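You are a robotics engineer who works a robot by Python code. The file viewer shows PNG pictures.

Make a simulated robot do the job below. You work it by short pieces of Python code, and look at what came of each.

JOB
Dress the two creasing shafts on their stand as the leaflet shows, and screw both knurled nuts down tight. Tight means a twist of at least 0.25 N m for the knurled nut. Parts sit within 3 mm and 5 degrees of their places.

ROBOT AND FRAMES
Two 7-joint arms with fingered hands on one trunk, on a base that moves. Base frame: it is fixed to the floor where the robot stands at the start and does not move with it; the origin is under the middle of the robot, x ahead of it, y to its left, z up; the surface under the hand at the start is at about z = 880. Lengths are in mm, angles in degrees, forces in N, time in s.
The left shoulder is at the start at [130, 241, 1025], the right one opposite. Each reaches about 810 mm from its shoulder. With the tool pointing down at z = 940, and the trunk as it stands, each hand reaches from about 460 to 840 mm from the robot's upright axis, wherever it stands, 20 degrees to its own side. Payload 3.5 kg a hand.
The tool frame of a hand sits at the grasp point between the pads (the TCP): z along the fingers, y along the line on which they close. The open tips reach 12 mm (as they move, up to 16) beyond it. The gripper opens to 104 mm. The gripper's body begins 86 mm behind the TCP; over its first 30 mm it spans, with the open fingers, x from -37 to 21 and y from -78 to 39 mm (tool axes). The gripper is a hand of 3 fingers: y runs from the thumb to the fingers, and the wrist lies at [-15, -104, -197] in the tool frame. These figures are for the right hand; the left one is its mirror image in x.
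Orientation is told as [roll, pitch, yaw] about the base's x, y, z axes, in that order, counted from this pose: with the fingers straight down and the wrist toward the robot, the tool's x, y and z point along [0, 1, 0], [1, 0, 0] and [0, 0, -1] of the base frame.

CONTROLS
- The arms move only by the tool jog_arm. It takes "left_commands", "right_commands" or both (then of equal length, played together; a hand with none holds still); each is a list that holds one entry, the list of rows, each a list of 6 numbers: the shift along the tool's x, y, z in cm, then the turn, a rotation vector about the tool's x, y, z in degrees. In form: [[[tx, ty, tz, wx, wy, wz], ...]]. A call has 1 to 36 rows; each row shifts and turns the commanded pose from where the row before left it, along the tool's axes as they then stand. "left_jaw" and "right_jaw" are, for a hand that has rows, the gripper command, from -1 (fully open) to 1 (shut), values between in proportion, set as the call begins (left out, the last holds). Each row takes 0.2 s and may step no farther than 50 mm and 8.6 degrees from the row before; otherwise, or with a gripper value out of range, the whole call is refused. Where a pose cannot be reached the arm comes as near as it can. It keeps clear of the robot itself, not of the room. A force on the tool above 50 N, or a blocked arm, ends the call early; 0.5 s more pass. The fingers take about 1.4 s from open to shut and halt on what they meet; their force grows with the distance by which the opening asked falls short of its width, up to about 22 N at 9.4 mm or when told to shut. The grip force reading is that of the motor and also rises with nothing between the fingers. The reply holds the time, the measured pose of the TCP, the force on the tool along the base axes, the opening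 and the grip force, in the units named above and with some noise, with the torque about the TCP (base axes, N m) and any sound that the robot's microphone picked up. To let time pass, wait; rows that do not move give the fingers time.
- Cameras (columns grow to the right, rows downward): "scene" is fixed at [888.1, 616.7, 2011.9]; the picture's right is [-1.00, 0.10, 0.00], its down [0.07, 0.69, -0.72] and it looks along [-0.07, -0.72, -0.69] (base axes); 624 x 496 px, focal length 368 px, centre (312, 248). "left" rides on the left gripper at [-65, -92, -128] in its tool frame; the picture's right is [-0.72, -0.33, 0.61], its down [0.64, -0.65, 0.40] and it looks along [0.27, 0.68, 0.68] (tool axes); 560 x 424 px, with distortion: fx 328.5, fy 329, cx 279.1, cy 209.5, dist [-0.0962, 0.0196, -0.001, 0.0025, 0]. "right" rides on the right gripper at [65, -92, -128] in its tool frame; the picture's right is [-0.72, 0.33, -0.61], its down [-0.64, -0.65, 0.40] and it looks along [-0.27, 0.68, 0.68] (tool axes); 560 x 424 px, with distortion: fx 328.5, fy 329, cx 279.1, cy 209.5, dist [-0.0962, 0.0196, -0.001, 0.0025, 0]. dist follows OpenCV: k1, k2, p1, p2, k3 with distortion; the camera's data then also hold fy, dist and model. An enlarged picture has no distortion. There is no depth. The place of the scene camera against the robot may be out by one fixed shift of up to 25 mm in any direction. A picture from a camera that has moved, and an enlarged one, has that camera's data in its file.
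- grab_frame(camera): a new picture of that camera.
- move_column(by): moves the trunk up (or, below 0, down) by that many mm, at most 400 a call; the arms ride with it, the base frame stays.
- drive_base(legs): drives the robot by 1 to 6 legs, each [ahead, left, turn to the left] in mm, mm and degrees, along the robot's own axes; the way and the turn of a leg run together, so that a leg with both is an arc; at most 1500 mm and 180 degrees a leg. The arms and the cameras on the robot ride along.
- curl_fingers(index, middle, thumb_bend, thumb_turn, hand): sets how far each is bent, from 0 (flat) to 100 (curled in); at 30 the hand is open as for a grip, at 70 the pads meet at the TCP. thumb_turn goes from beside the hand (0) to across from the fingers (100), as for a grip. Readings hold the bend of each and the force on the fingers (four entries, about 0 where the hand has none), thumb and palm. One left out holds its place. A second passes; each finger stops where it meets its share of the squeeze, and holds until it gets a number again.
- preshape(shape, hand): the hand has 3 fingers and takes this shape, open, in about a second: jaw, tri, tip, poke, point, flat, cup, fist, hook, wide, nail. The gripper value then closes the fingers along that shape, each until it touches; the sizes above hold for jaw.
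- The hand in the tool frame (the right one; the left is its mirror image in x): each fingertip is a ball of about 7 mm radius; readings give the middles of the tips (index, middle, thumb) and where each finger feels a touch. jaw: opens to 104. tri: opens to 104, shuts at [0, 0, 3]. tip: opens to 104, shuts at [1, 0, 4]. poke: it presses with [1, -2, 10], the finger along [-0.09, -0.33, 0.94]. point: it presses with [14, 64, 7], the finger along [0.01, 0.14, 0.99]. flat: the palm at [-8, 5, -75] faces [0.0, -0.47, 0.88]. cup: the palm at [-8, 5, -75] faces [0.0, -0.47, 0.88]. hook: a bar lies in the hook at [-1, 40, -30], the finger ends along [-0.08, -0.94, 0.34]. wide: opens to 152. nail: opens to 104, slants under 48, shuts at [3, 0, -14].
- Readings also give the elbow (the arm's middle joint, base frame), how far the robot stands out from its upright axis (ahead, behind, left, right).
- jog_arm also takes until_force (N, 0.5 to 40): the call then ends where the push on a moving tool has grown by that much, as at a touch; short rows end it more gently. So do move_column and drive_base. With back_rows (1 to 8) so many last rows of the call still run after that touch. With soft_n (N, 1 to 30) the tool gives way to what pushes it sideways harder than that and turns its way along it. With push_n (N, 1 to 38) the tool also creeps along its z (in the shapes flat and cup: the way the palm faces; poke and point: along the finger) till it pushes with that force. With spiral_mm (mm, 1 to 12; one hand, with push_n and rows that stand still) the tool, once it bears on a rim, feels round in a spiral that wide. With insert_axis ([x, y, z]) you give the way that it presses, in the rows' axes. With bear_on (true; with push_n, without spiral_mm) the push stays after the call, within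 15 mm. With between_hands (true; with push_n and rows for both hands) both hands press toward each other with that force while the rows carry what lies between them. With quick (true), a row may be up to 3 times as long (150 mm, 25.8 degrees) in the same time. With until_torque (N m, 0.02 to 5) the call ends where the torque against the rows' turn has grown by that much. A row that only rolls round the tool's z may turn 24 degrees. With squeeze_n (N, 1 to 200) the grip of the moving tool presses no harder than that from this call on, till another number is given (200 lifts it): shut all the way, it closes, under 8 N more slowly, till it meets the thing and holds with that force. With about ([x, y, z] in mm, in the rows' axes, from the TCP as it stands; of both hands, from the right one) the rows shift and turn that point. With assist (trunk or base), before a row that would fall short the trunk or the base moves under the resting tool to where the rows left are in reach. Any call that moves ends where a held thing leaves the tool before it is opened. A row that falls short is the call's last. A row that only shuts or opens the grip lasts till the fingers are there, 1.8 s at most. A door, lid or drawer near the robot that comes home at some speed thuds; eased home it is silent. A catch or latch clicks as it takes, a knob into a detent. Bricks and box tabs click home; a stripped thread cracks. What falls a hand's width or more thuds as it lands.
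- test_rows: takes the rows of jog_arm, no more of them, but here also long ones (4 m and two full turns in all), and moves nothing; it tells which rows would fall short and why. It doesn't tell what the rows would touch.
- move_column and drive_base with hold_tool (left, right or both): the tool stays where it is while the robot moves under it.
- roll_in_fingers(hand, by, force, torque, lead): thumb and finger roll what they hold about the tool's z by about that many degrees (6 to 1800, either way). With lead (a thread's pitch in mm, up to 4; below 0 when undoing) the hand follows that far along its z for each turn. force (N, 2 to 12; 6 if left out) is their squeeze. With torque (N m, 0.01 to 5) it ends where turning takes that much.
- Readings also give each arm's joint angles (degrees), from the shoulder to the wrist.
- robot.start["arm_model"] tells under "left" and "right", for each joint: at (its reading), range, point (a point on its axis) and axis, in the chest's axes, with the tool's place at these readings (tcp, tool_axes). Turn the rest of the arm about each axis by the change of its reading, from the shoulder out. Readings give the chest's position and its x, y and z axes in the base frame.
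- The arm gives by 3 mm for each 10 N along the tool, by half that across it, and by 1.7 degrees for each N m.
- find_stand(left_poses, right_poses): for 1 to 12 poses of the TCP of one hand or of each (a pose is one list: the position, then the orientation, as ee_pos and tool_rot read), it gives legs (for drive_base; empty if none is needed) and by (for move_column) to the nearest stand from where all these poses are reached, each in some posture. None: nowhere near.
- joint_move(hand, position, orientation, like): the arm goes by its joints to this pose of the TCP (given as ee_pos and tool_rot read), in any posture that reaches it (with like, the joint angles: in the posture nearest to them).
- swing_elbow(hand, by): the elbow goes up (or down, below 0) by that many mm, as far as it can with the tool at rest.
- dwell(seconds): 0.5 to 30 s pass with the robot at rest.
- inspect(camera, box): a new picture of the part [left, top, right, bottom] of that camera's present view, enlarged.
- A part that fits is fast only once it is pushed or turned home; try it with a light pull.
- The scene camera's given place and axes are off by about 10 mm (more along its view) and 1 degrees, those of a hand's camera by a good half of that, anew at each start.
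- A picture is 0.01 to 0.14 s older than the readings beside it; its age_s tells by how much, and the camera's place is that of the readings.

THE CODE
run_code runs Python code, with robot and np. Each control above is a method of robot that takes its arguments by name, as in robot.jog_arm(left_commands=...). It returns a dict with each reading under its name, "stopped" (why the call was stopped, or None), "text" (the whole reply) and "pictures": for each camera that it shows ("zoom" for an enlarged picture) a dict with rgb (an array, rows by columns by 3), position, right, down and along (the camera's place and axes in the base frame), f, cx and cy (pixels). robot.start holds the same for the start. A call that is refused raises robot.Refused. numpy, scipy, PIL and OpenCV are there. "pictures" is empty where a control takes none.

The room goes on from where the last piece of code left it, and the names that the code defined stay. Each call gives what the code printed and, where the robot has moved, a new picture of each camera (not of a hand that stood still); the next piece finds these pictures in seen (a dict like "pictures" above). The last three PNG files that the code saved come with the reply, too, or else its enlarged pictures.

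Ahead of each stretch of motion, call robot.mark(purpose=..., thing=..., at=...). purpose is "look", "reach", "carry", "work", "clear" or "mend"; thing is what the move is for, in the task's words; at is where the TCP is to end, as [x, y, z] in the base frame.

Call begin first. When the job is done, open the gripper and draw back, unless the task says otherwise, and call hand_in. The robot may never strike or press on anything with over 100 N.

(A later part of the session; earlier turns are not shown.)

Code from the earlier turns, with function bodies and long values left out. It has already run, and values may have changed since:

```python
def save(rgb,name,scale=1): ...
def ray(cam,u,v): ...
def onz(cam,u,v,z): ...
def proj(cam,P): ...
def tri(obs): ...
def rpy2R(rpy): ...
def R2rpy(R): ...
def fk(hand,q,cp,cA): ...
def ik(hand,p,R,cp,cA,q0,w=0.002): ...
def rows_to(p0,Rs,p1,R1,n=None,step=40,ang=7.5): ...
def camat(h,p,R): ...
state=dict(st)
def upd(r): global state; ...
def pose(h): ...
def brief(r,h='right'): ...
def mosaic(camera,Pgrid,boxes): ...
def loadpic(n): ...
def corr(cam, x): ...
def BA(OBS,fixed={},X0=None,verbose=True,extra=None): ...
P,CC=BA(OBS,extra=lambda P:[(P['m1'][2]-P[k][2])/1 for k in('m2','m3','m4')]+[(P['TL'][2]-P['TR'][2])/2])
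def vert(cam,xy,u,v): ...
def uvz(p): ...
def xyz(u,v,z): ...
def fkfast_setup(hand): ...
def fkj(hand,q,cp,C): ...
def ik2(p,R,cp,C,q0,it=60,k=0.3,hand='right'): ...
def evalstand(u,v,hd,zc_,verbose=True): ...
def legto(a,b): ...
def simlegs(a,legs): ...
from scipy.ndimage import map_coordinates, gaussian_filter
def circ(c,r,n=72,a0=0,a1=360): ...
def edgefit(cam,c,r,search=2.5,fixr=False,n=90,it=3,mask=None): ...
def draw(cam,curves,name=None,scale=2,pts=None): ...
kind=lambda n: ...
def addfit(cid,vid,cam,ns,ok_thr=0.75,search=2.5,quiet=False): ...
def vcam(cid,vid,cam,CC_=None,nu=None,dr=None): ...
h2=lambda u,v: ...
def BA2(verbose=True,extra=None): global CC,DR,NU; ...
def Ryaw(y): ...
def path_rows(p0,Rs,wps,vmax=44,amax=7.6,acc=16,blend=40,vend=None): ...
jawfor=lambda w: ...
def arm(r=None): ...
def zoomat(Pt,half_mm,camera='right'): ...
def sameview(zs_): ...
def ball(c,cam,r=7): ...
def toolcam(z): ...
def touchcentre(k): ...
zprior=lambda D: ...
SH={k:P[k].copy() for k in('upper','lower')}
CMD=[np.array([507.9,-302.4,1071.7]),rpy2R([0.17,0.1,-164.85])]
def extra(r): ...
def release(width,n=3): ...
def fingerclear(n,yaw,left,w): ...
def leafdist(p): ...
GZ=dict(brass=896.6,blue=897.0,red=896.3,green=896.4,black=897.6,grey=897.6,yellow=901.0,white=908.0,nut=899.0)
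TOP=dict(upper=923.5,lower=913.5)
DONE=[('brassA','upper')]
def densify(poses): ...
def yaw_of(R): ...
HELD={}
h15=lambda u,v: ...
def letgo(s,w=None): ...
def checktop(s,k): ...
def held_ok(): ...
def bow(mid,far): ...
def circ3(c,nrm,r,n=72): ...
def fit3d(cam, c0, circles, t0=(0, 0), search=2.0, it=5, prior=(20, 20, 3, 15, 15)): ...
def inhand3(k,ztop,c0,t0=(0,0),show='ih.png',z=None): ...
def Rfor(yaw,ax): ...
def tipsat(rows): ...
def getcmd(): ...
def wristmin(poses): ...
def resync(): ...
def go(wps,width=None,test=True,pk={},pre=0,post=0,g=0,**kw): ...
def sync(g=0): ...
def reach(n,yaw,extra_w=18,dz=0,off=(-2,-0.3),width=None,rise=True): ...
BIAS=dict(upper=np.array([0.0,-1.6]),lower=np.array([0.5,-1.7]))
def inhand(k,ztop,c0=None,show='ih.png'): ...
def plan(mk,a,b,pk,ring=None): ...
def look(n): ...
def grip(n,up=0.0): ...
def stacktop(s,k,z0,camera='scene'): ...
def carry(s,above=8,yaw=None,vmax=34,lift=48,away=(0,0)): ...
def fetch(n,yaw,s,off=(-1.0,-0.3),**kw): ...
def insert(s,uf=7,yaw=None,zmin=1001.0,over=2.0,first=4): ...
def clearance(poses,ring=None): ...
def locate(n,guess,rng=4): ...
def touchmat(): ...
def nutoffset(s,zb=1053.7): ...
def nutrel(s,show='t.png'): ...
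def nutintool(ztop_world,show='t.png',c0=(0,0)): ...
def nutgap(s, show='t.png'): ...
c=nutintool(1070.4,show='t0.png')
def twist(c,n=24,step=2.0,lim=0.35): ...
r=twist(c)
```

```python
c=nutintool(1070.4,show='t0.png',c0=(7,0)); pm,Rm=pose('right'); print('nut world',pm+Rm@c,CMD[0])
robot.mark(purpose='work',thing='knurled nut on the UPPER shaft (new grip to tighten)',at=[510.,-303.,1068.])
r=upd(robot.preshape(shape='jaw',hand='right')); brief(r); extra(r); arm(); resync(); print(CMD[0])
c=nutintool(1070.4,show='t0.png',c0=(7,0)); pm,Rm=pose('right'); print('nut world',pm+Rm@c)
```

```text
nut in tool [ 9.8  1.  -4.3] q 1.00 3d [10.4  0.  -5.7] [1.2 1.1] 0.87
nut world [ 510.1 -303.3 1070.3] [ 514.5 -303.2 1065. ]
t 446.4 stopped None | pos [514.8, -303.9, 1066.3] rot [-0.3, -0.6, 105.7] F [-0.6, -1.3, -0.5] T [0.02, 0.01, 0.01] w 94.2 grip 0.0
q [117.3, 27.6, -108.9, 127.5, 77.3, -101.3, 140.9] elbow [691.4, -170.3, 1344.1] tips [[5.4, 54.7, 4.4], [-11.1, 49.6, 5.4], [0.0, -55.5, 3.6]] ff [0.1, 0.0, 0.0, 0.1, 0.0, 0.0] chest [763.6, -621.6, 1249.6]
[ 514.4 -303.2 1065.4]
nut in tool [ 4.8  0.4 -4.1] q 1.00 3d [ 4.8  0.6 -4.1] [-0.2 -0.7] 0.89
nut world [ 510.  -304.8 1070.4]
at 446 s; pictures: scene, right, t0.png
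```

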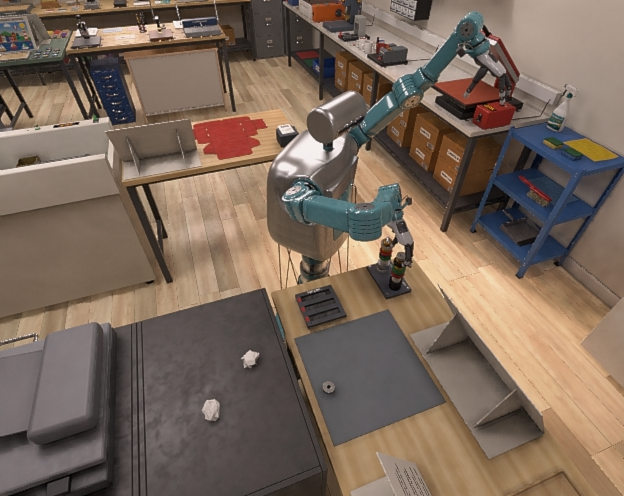

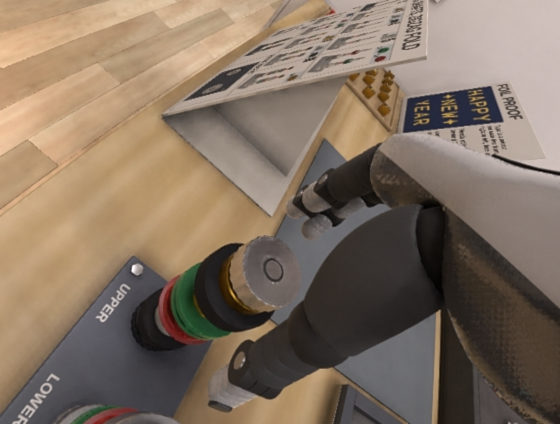

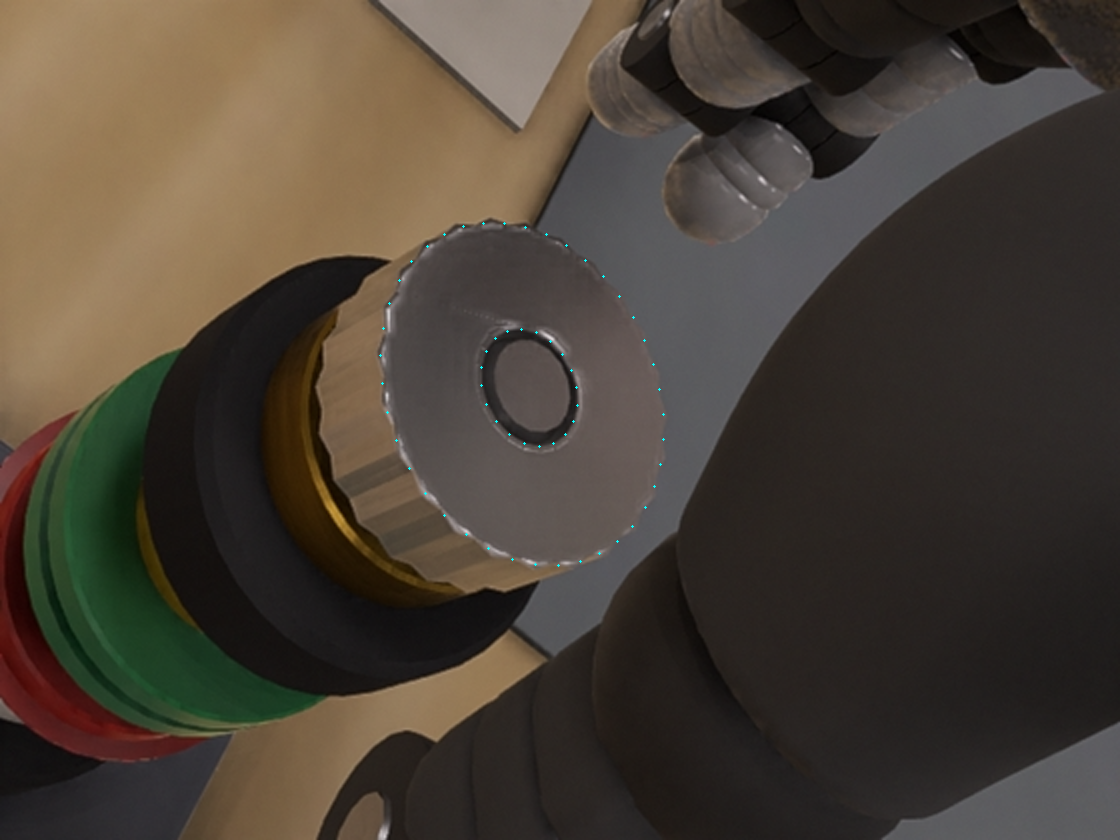

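```python
NUT=np.array([510.1,-303.0,0]); NO=np.array([-1.8,-1.0,0])
def gpose(yaw,z): return (NUT-Ryaw(yaw)@NO+[0,0,z],yaw)
r=go([gpose(145,1067.3),gpose(185,1067.3),gpose(222,1067.3)],width=54,pk=dict(acc=14,vend=10)); arm(); print(r.get("right joints allow a turn about the tool's z of"))
c=nutintool(1070.4,show='t0.png',c0=(-1.5,-1)); print('nut world',pose('right')[0]+pose('right')[1]@c)
```

```text
t 450.7 stopped None | pos [511.3, -304.6, 1068.1] rot [0.0, 0.0, -138.0] F [0.6, 0.3, 0.1] T [-0.01, -0.01, 0.03] w 55.2 grip 0.0
q [115.6, 57.1, -110.9, 120.6, 106.8, -45.3, -15.3] elbow [828.3, -107.0, 1299.8] tips [[5.8, 34.5, 4.1], [-10.9, 34.3, 4.0], [0.8, -34.6, 2.9]] ff [0.0, 0.0, 0.0, 0.1, 0.1, 0.1] chest [762.5, -620.9, 1250.6]
[160.0, -170.0]
nut in tool [-2.2 -1.5 -2.3] q 1.00 3d [-2.2 -1.5 -2.4] [-0.   0.7] 0.86
nut world [ 510.9 -301.9 1070.4]
at 451 s; pictures: scene, right, t0.png
```

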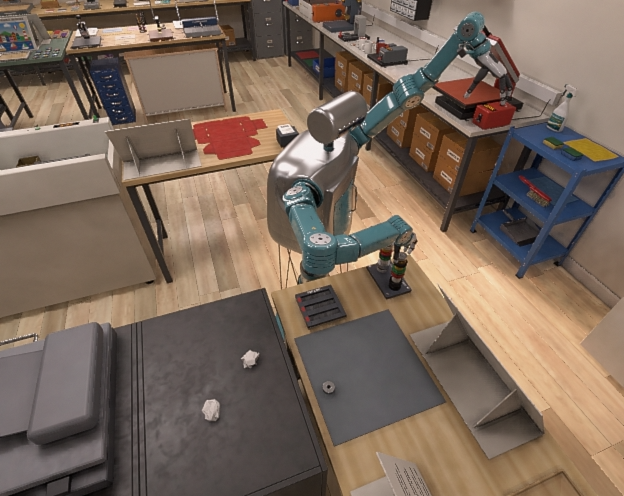

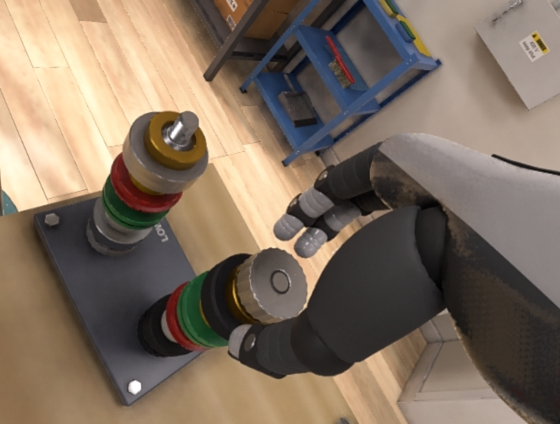

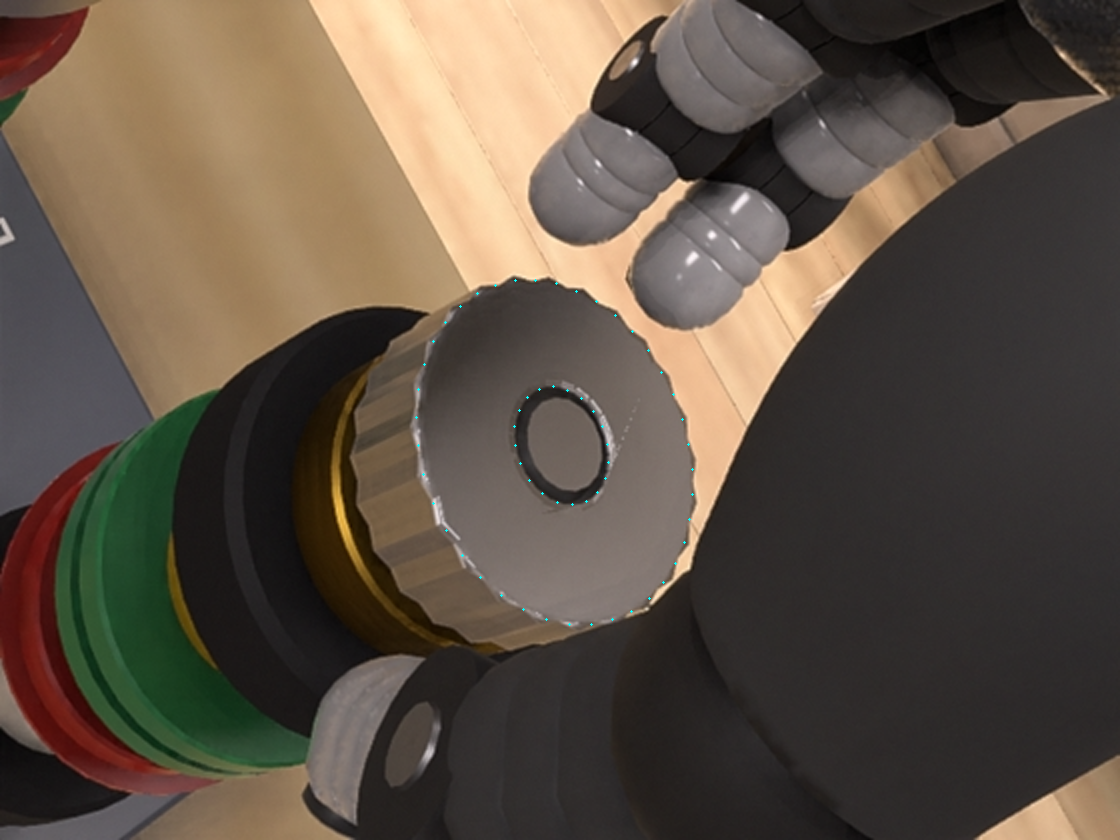

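```python
def nuttorque(r,c):
    pm,Rm=pose('right'); F=np.array(r.get('right_mean force',r['right_ft_force'])); d=-(Rm@np.r_[c[:2],0])/1000
    T=r['right_wrist_torque'][2]+d[0]*F[1]-d[1]*F[0]; print('torque about the nut %.3f'%T,'F',F); return T
r=upd(robot.jog_arm(right_commands=[[[0.]*6]*2],right_jaw=1.0,squeeze_n=200)); brief(r); extra(r); arm(); print(r.get('right_touch')); nuttorque(r,c)
r=twist(c,n=16,step=2.0,lim=0.36); c2=nutintool(1070.4,show='t0.png',c0=c[:2]); nuttorque(r,c2)
```

```text
t 452.5 stopped None | pos [511.6, -304.7, 1067.7] rot [0.0, 0.0, -138.0] F [0.5, 0.2, 0.3] T [0.0, 0.01, 0.02] w 29.0 grip 22.0
q [115.6, 57.2, -111.0, 120.7, 106.5, -45.1, -15.2] elbow [828.3, -107.0, 1299.8] tips [[6.0, 20.9, 4.3], [-11.3, 20.9, 3.9], [-0.3, -21.9, 3.0]] ff [13.1, 7.8, 0.0, 0.1, 20.2, 0.0] chest [762.7, -620.9, 1250.6]
[[4.5, 17.9, 3.6], [-9.5, 16.8, 4.0], [0.1, -18.0, 3.3]]
torque about the nut 0.020 F [-0.  -0.3 -0.1]
t 456.3 stopped stopped in row 10 (right hand): the torque grew by the amount asked; the commanded pose is now the measured one | pos [510.8, -305.1, 1067.6] rot [0.1, -0.3, -155.2] F [0.2, -2.0, 0.6] T [-0.04, 0.04, 0.25] w 27.4 grip 21.9
  >> stopped in row 10 (right hand): the torque grew by the amount asked; the commanded pose is now the measured one
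q [120.3, 57.8, -115.8, 127.6, 87.6, -42.4, 16.9] elbow [835.5, -107.7, 1314.5] tips [[5.9, 19.7, 3.9], [-11.3, 20.5, 2.8], [8.6, -20.5, 3.3]] ff [14.1, 7.2, 0.0, 0.1, 18.4, 0.0] chest [762.7, -621.2, 1251.1]
[[5.3, 15.2, 4.2], [-10.9, 15.6, 3.4], [7.7, -17.2, 3.4]]
nut in tool [-2.5 -1.6 -2.8] q 0.97 3d [-2.5 -1.6 -2.8] [0.8 0.2] 0.74
torque about the nut 0.251 F [ 0.2 -2.   0.6]
at 456 s; pictures: scene, right, t0.png
```

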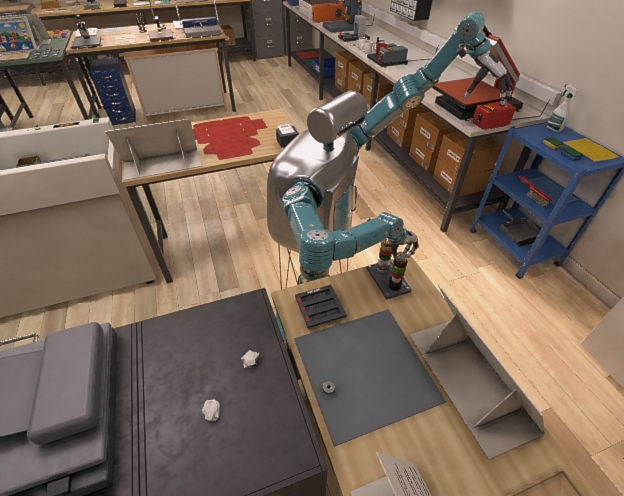

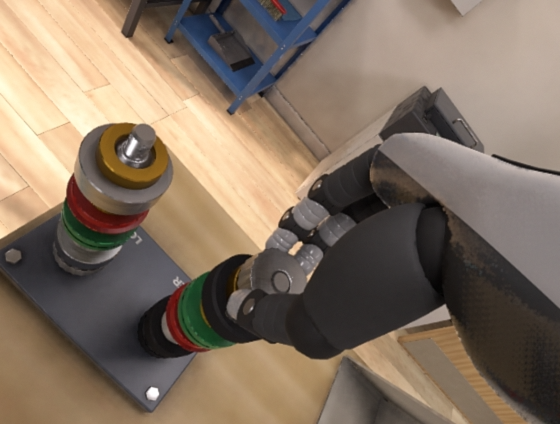

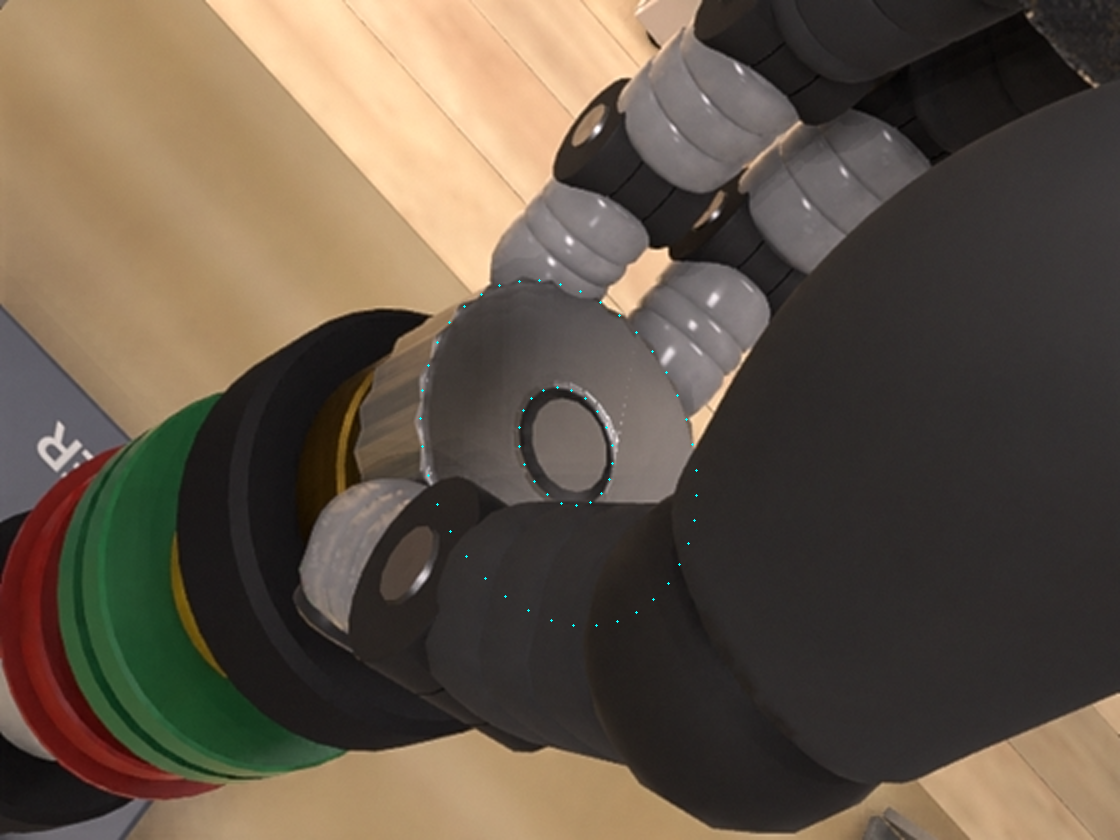

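```python
r=twist(c2,n=8,step=1.5,lim=0.16); c2=nutintool(1070.4,show='t0.png',c0=c[:2]); nuttorque(r,c2)
```

```text
t 458.3 stopped None | pos [509.2, -307.5, 1066.7] rot [0.2, 0.0, -167.4] F [2.9, -7.6, 0.0] T [-0.03, 0.01, 0.16] w 28.3 grip 22.1
q [120.5, 56.8, -115.4, 131.9, 74.4, -47.0, 40.2] elbow [832.7, -111.5, 1316.8] tips [[6.8, 18.8, 2.7], [-11.0, 22.1, 3.1], [2.0, -23.7, 3.5]] ff [13.3, 9.8, 0.1, 0.1, 22.2, 0.0] chest [762.6, -621.5, 1250.0]
[[6.3, 14.6, 4.4], [-9.7, 18.1, 3.6], [1.3, -18.2, 2.9]]
nut in tool [-4.4 -2.  -3.7] q 1.00 3d [-4.4 -2.  -3.8] [-1.2 -0.9] 0.77
torque about the nut 0.181 F [ 2.9 -7.6  0. ]
at 458 s; pictures: scene, right, t0.png
```

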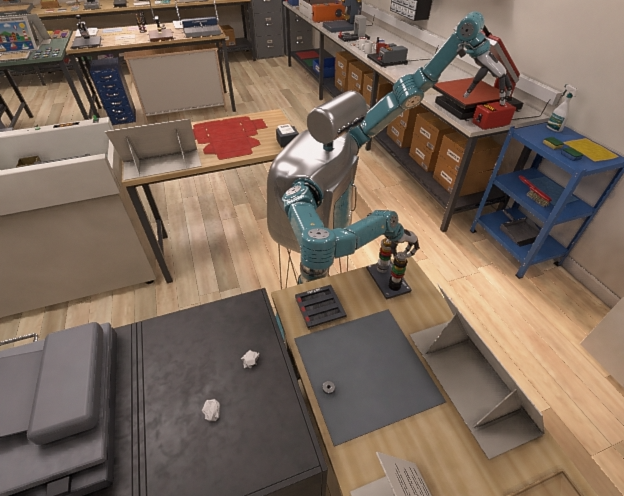

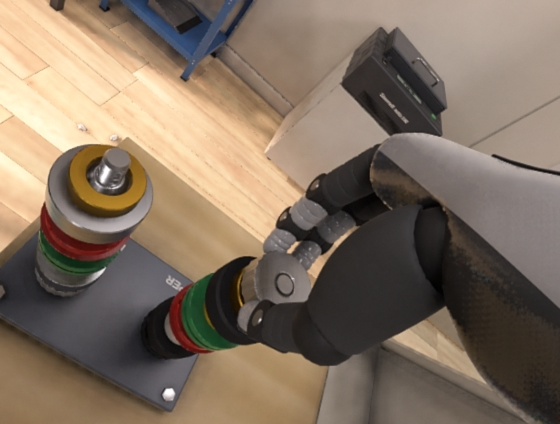

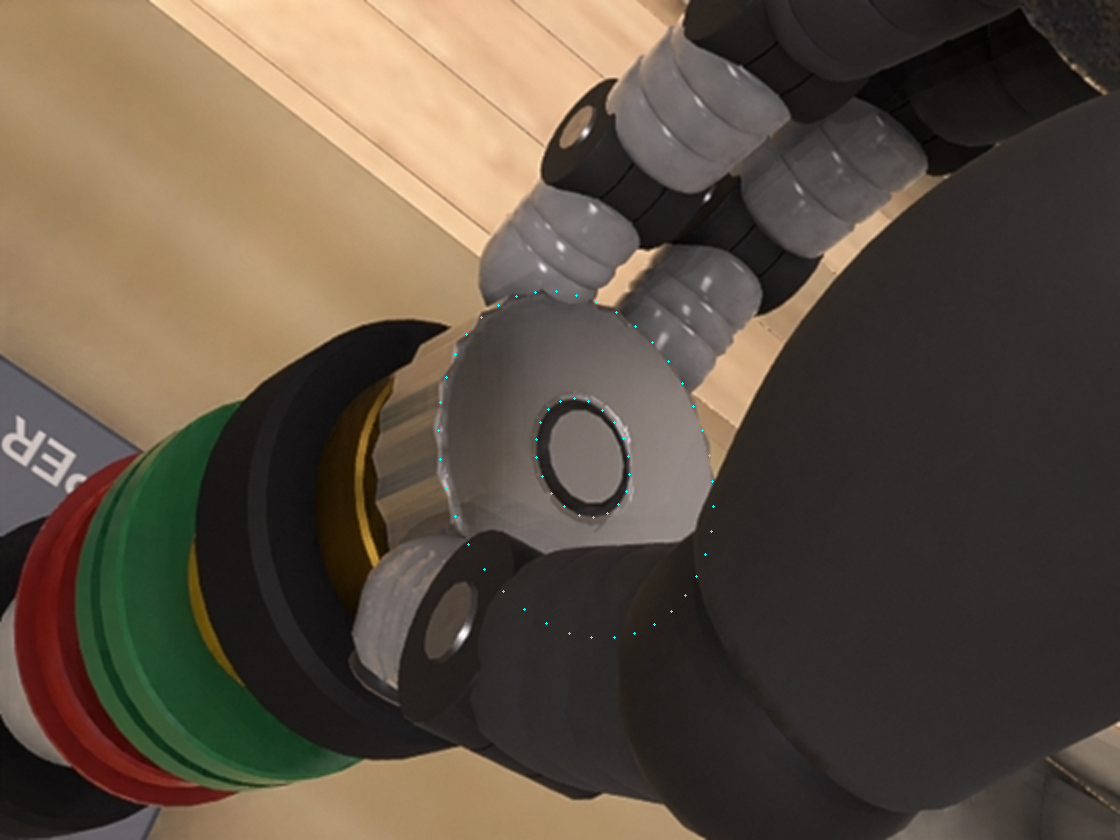

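```python
robot.mark(purpose='clear',thing='knurled nut on the UPPER shaft',at=[510.,-304.,1112.])
r=release(58,n=1); DONE.append(('nutA','upper')); TOP['upper']=1070.5
nutgap('upper','t0.png')
t,q=reach('nutB',150,off=(-1.8,-0.5))
if np.linalg.norm(t[:2]-[-1.8,-0.5])<3.5:
    up=GZ['nut']-pose('right')[0][2]; grip('nutB',up=float(up) if abs(up)>1.5 else 0.0)
```

```text
t 460.5 stopped None | pos [509.6, -308.0, 1066.6] rot [0.4, -0.1, -167.1] F [-0.1, -0.7, 0.4] T [0.0, -0.01, -0.02] w 55.9 grip 0.2
nut top over brass top: 16.2 q 0.72
plan ((28.7, 'upper', array([ 525., -285., 1109.])), (283, 469), 19, (0.65, 0, 0.5))
t 464.8 stopped None | pos [812.6, 79.4, 899.0] rot [-0.1, 0.0, 150.2] F [0.6, 0.2, -0.3] T [-0.01, 0.01, -0.01] w 55.5 grip 0.1
q [136.4, 113.1, -140.8, 84.0, 94.0, -42.9, -30.2] elbow [1061.1, -185.6, 1167.4] tips [[5.6, 34.6, 4.3], [-10.3, 35.2, 4.2], [0.5, -35.7, 2.6]] ff [0.0, 0.0, 0.0, 0.1, 0.0, 0.0] chest [762.3, -621.4, 1252.3]
seen [-0.6  1.3  0. ] q 1.00 in tool [-1.4 -0.  -2.7]
t 466.9 stopped None | pos [813.1, 79.4, 899.0] rot [-0.1, 0.0, 150.2] F [0.7, 0.9, 0.5] T [0.0, -0.01, 0.01] w 28.9 grip 10.0
[5.7, 3.1, 0.1, 0.1, 9.1, 0.0] [[5.7, 22.4, 3.9], [-10.4, 21.2, 4.0], [0.0, -25.2, 3.0]] [[5.5, 17.3, 4.9], [-9.1, 15.3, 5.4], [0.9, -19.5, 3.1]]
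in hand flat [-1.4 -1.2 -2.7] q 1.00 | 3d [-1.4 -1.2 -2.7] tilt [-0.8  1. ] q 0.84
at 467 s; pictures: scene, right, t0.png, ih.png
```

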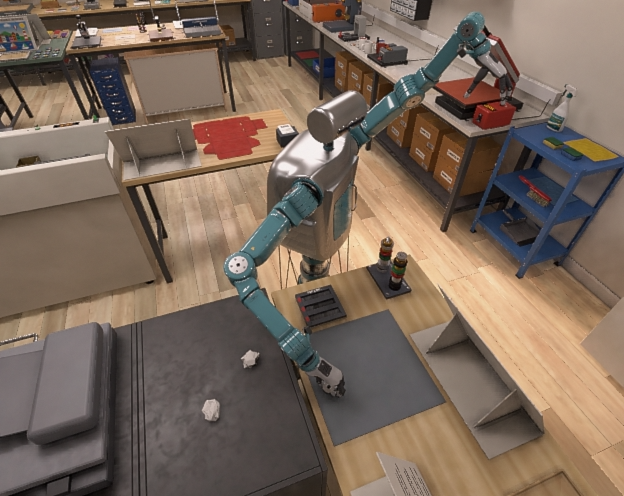

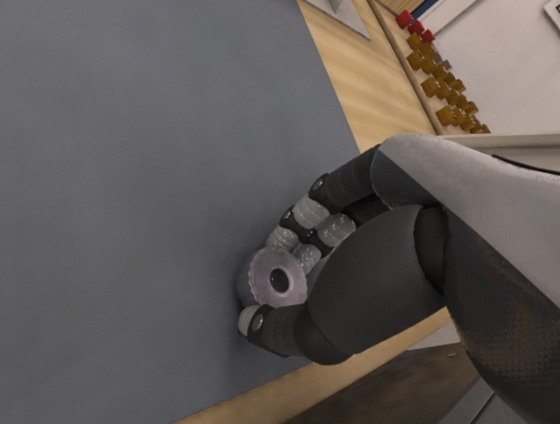

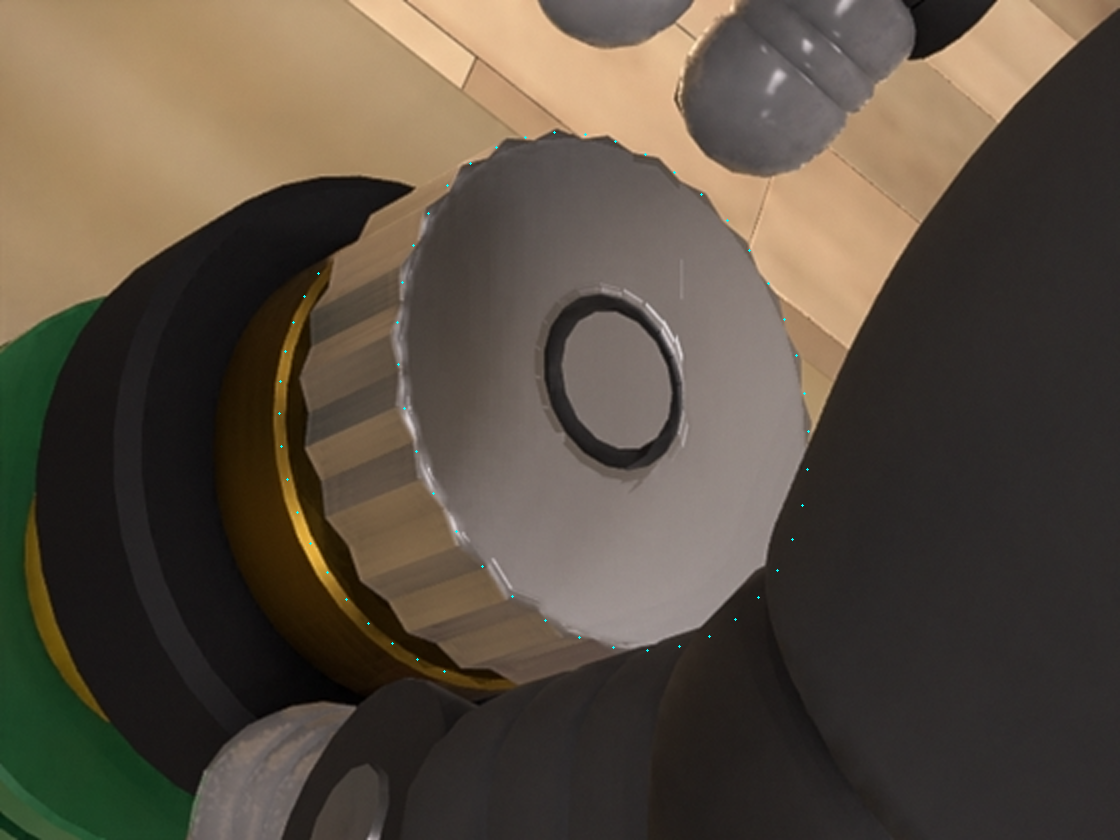

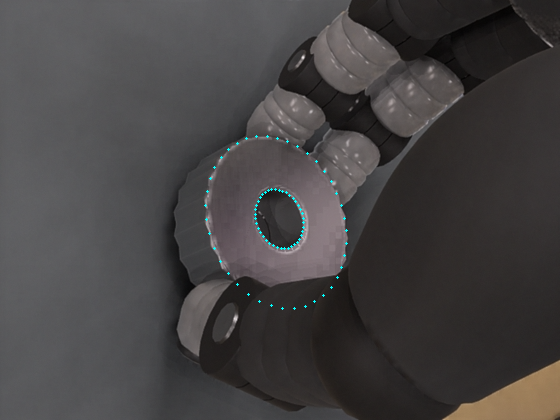

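```python
BIAS['lower']=np.array([0.,0.])
carry('lower',above=6,yaw=252,vmax=32)
print(state.get("right joints allow a turn about the tool's z of"),state['right_joint angles'])
def nutoffset(s,zb=1054.0):
    pm,Rm=pose('right'); nutw=pm+Rm@HELD['ih']
    c0=np.r_[SH[s][:2],zb]; z=zoomat(c0+[0,0,18],36); cc=vcam('right','n',z)
    nw,_,_,qn0=edgefit(cc,nutw,6.3,search=3,fixr=True,it=4)
    cam=cc['position']; vis=lambda Pp:((Pp-c0)[:,:2]@(cam-c0)[:2]/np.linalg.norm((cam-c0)[:2])>-3)
    a,_,_,q=edgefit(cc,c0,17.6,search=2.5,fixr=True,mask=vis); a2,_,_,q2=edgefit(cc,a,10.5,search=1.2,fixr=True,mask=vis)
    im1=draw(cc,[circ(a,17.6,40)[0],circ(a2,10.5,30)[0],circ(nw,6.3,20)[0]],scale=1)
    print('hand cam: brass',a,q,a2,q2,'nut',nw,qn0,'nut-brass',(nw-a)[:2],(nw-a2)[:2],'cam dir',(cam-nw)[:2])
    zs_=zoomat(c0+[0,0,20],35,'scene'); cs=vcam('scene','scene',zs_)
    b,_,_,qb=edgefit(cs,np.r_[P[s][:2],zb],17.6,search=2,fixr=True); n_,_,_,qn=edgefit(cs,nutw,6.3,search=2.5,fixr=True)
    print('scene: brass',b,qb,'nut',n_,qn,'nut-brass',(n_-b)[:2])
    im2=draw(cs,[circ(b,17.6,40)[0],circ(n_,6.3,20)[0],circ(n_,18.35,40)[0]],scale=1)
    save(np.hstack([np.pad(im1,((0,76),(0,0),(0,0))),im2]),'t.png',1.3)
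nutoffset('lower')
```

```text
plan ((29.0, 'lower', array([ 541., -383., 1114.])), (330, 467), 26, ([650, -130], [580, -240], 0.55))
t 472.5 stopped None | pos [535.4, -400.3, 1090.5] rot [0.0, 0.1, -108.2] F [0.4, 0.5, -0.7] T [-0.01, -0.02, -0.01] w 29.3 grip 12.3
[7.0, 4.1, 0.0, 0.1, 11.0, 0.1] [[6.6, 18.1, 3.6], [-9.0, 15.9, 4.0], [0.8, -19.1, 2.8]] [770.0, -126.3, 1328.5]
in hand flat [-1.1 -0.6 -2.7] q 0.92 | 3d [-1.1 -0.6 -2.8] tilt [-0.5  0.2] q 0.81
ring - shaft [-0.4 -0.1  5.7] meas-cmd [-0.5  0.5 -0.3]
[30.0, -170.0] [117.2, 45.0, -107.4, 122.3, 123.7, -49.0, -37.3]
hand cam: brass [ 533.7 -398.6 1054. ] 0.4222222222222222 [ 533.2 -398.7 1054. ] 0.4888888888888889 nut [ 532.6 -399.8 1093.2] 0.8444444444444444 nut-brass [-1.1 -1.2] [-0.6 -1.1] cam dir [92.4 66.4]
scene: brass [ 534.5 -398.  1054. ] 0.6333333333333333 nut [ 535.1 -401.3 1093.2] 0.7111111111111111 nut-brass [ 0.6 -3.3]
at 472 s; pictures: scene, right, ih.png, t.png
```

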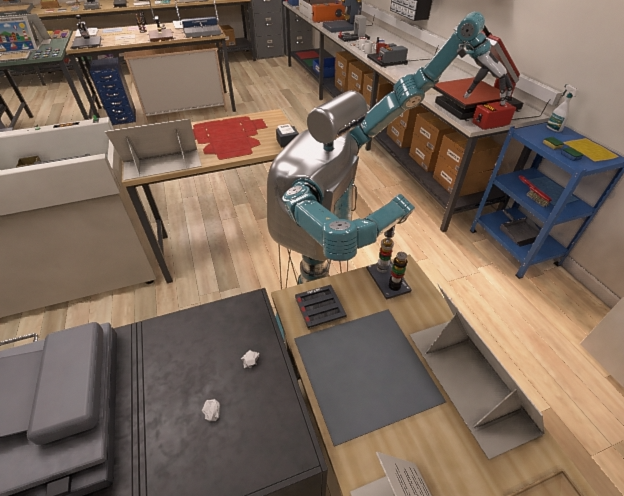

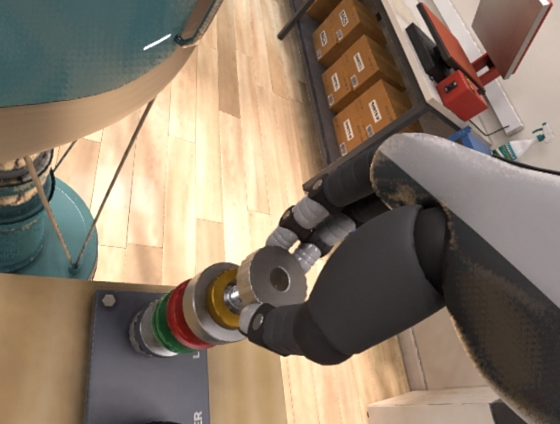

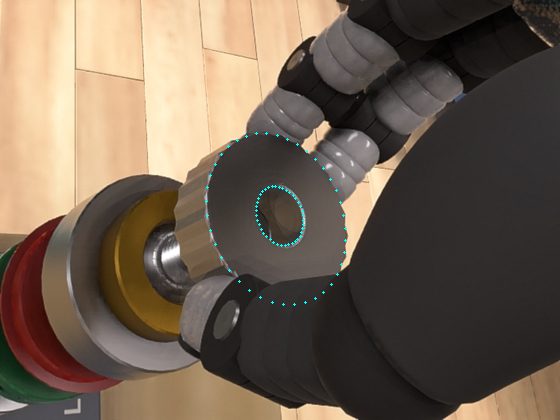

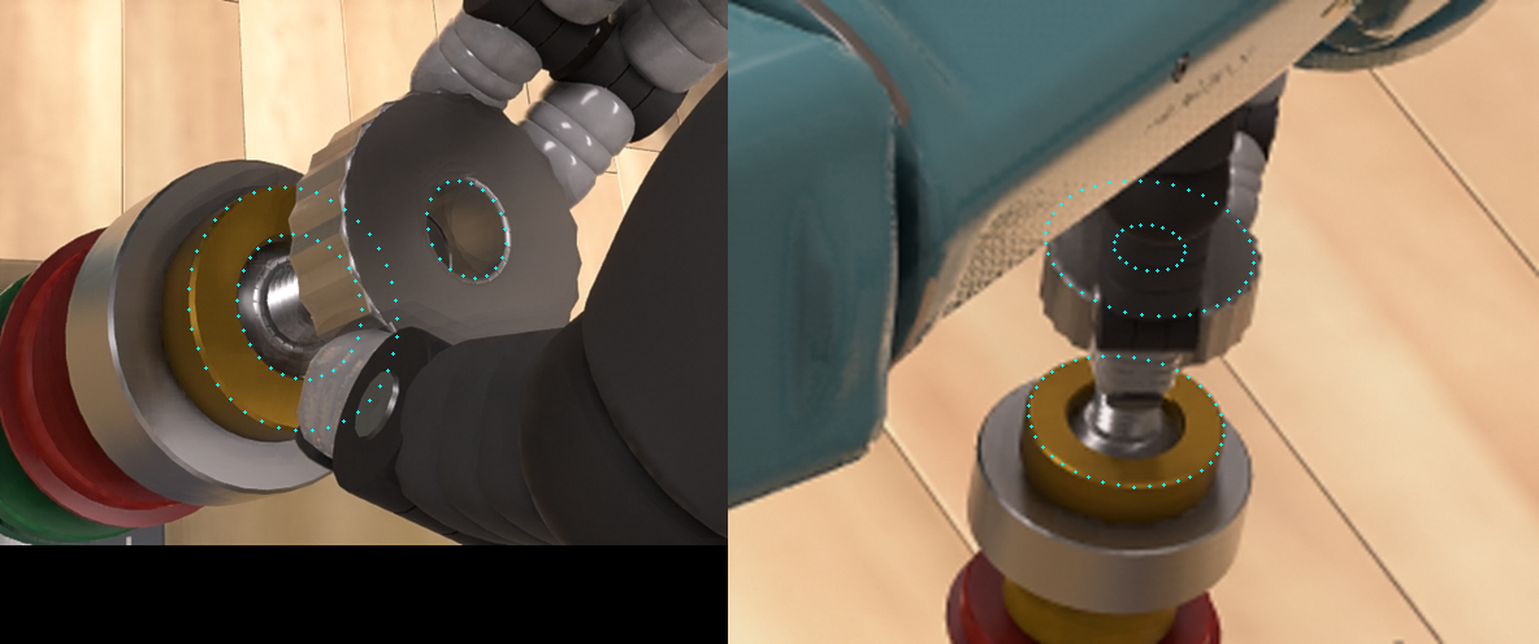

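```python
p=CMD[0]+[0.2,0.6,0]
r=go([(np.r_[p[:2],1087],None,1),(np.r_[p[:2],1069],None)],pk=dict(acc=2,vmax=2,vend=0.7),until_force=3.5); extra(r); print(r['right_finger forces'],r.get('right_touch'))
nutrel('lower')
```

```text
t 475.1 stopped stopped in row 11 (right hand): the force on the tool changed by as much as was asked; the commanded pose now lies on the row's line, as far along as the tool got | pos [535.7, -400.7, 1073.1] rot [0.0, 0.0, -108.2] F [-2.4, -2.8, -1.5] T [-0.05, 0.0, 0.02] w 29.3 grip 11.4
resync [ 536.2 -400.1 1073. ] [   0.    0. -108.]
  >> stopped in row 11 (right hand): the force on the tool changed by as much as was asked; the commanded pose now lies on the row's line, as far along as the tool got
[8.7, 5.8, 0.0, 0.0, 10.0, 0.0] [[4.9, 18.1, 4.1], [-8.9, 17.2, 3.9], [0.1, -17.9, 3.6]]
in hand flat [-1.8 -0.3 -2.7] q 1.00 | 3d [-1.8 -0.2 -2.7] tilt [0.6 0.5] q 0.86
nut top z 1075.8 brass - nut in tool [ 0.4 -0.6] q 0.37
at 475 s; pictures: scene, right, t.png
```

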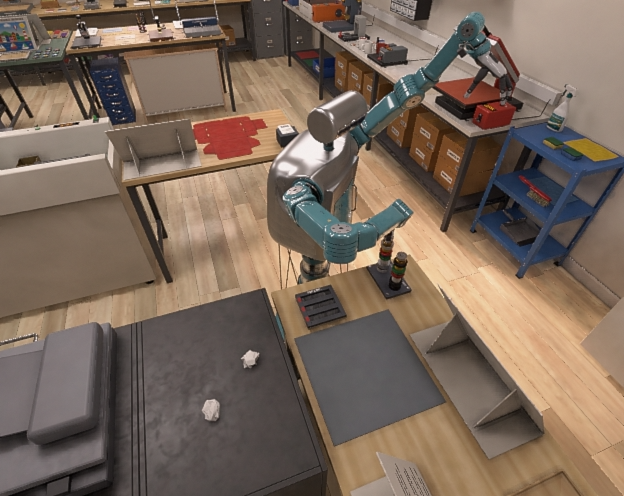

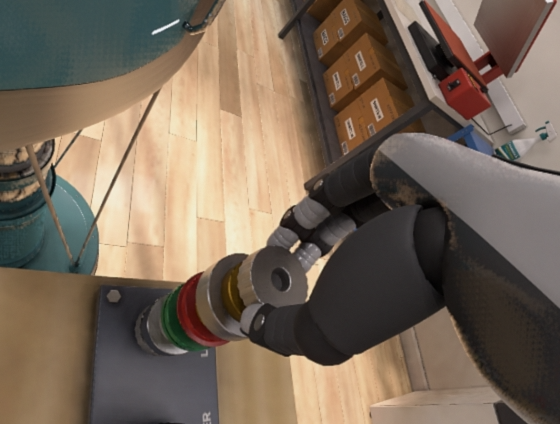

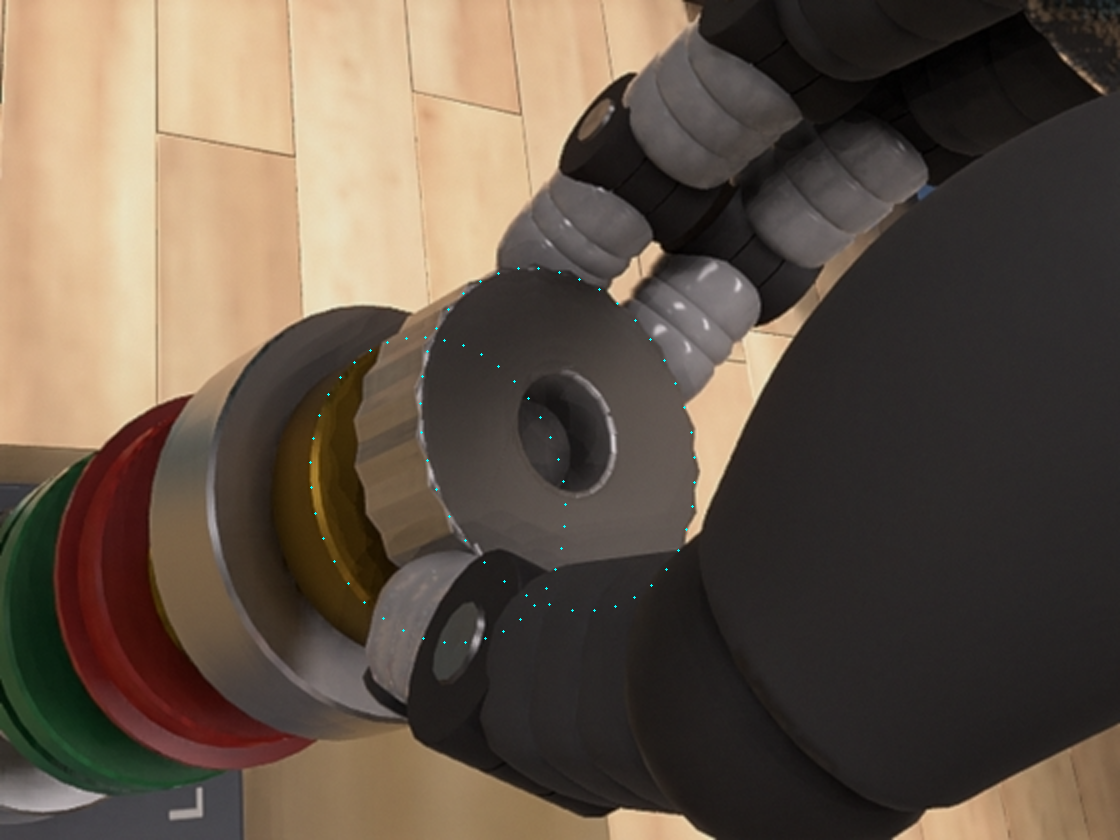

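```python
robot.mark(purpose='work',thing='knurled nut on the LOWER shaft',at=[535.,-400.,1068.])
sh=CMD[1].T@np.array([-0.8,-0.8,0])/10
for angs in([4,8,10,8,6,4],[4,7,8,7,4],[4,6,6,4]):
    rows=[[float(sh[0]),float(sh[1]),0,0,0,angs[0]]]+[[0,0,0,0,0,a] for a in angs[1:]]
    t=robot.test_rows(right_commands=[rows])['text']; print(sum(angs),t[:200])
    if t.startswith('every row is in reach'): break
r=upd(robot.jog_arm(right_commands=[rows],about=[-1.8,-0.3,0],push_n=4,until_torque=0.2)); brief(r); extra(r); print(r['right_finger forces'],r.get('right_touch'),r['right_joint angles'],r.get("right joints allow a turn about the tool's z of"))
resync(); print(CMD[0],R2rpy(CMD[1])); nutrel('lower')
```

```text
40 every row is in reach
right fingertips at the last pose, as now bent (base frame): [[520.0, -418.0, 1069.0], [512.0, -403.0, 1069.0], [556.0, -388.0, 1070.0]]
t 476.7 stopped None | pos [535.4, -401.3, 1071.7] rot [0.0, -0.4, -148.1] F [0.4, 0.8, 2.8] T [-0.02, 0.02, 0.03] w 29.6 grip 12.0
[7.5, 4.5, 0.0, 0.1, 11.3, 0.0] [[5.2, 17.4, 3.2], [-9.5, 15.9, 4.6], [0.4, -18.8, 3.5]] [127.3, 45.5, -119.8, 138.9, 76.7, -37.6, 38.7] [20.0, -210.0]
[ 535.1 -401.5 1071. ] [   0.    0. -148.]
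in hand flat [-1.5 -0.8 -2.7] q 0.78 | 3d [-1.5 -0.8 -2.8] tilt [-0.3  1.6] q 0.70
nut top z 1074.4 brass - nut in tool [ 0.2 -0.5] q 0.32
at 477 s; pictures: scene, right, t.png
```

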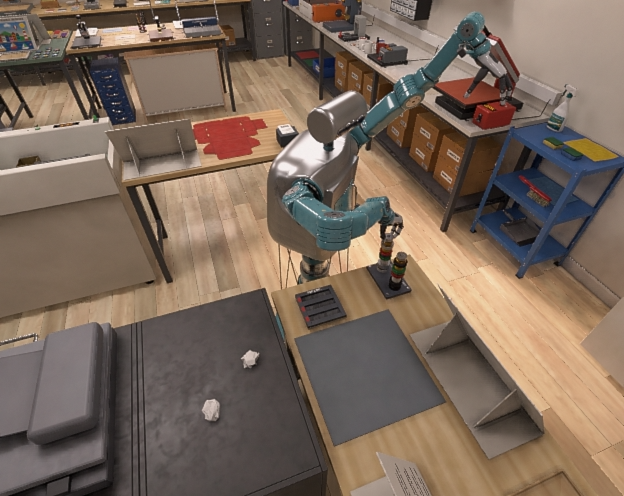

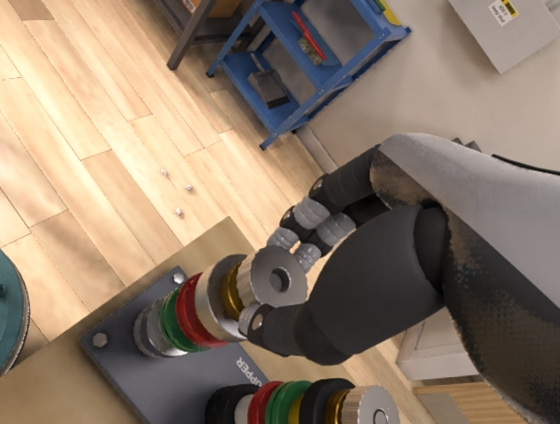

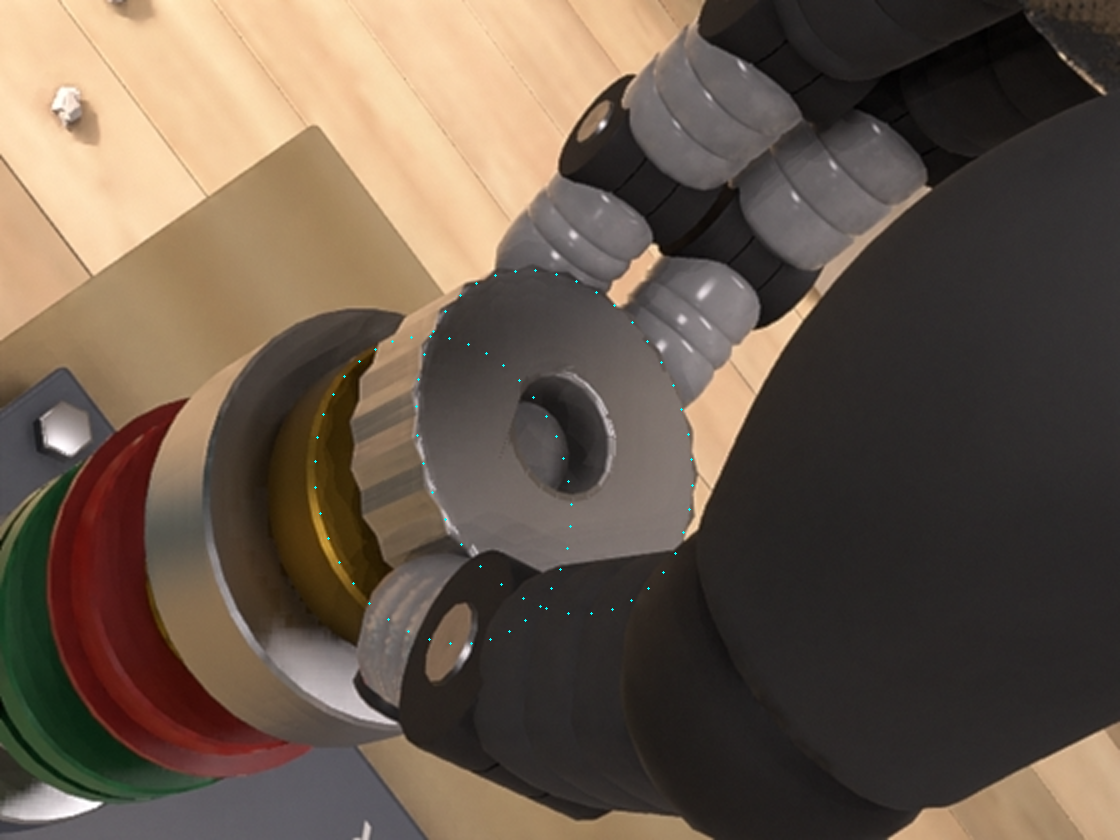

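```python
nut_c=CMD[0]+CMD[1]@np.array([-1.6,-0.8,0]); print(nut_c)
r=upd(robot.preshape(shape='tip',hand='right')); brief(r); extra(r)
resync(); R=Ryaw(248); g=np.r_[nut_c[:2],1073.5]-R@np.array([0.3,-0.3,0])
r=go([(g,248)],width=48,pk=dict(acc=14,vend=10),post=1); extra(r); arm()
c=nutintool(1076.3,show='t0.png'); g0=nutgap('lower','t0.png')
if np.linalg.norm(c[:2]-[0.5,-0.3])<2.6:
    r=upd(robot.roll_in_fingers(hand='right',by=1000,force=6,lead=1.75,torque=0.33)); brief(r); extra(r); arm()
    nutgap('lower')
```

```text
[ 534.9 -399.7 1071. ]
t 477.6 stopped None | pos [538.6, -402.0, 1071.5] rot [-0.1, -0.4, -148.1] F [0.8, 0.1, -0.2] T [-0.01, 0.06, 0.02] w 93.6 grip 0.0
t 479.8 stopped None | pos [534.0, -399.8, 1073.7] rot [0.0, -0.1, -111.8] F [0.0, -0.3, -0.2] T [-0.02, 0.03, -0.02] w 47.9 grip 0.1
q [115.8, 45.7, -109.3, 124.0, 118.8, -45.4, -32.6] elbow [772.5, -124.2, 1320.1] tips [[0.0, 30.8, 3.8], [-8.4, -3.5, -47.1], [-0.6, -31.7, 3.7]] ff [0.0, 0.0, 0.0, 0.1, 0.1, 0.0] chest [762.9, -620.6, 1251.8]
nut in tool [ 0.2 -1.1 -2.6] q 1.00 3d [ 0.1 -1.  -2.7] [0.8 0. ] 0.85
nut top over brass top: 26.9 q 0.70
t 586.1 stopped the twist at the wrist rose to the torque asked for | pos [532.8, -400.2, 1069.3] rot [0.1, -0.3, -92.1] F [-0.3, -0.1, -0.2] T [0.02, -0.03, -0.01] w 55.8 grip 0.1
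  >> fingers rolled: 995.0
  >> strokes: 28
  >> stopped: the twist at the wrist rose to the torque asked for
q [104.7, 41.9, -97.6, 115.2, 125.0, -61.0, -53.9] elbow [745.8, -125.4, 1283.0] tips [[-0.8, 34.5, 4.4], [-8.8, -3.6, -47.5], [0.5, -35.6, 2.8]] ff [0.0, 0.1, 0.1, 0.0, 0.0, 0.0] chest [762.8, -621.1, 1251.1]
nut top over brass top: 15.8 q 0.80
at 586 s; pictures: scene, right, t0.png, t.png
```

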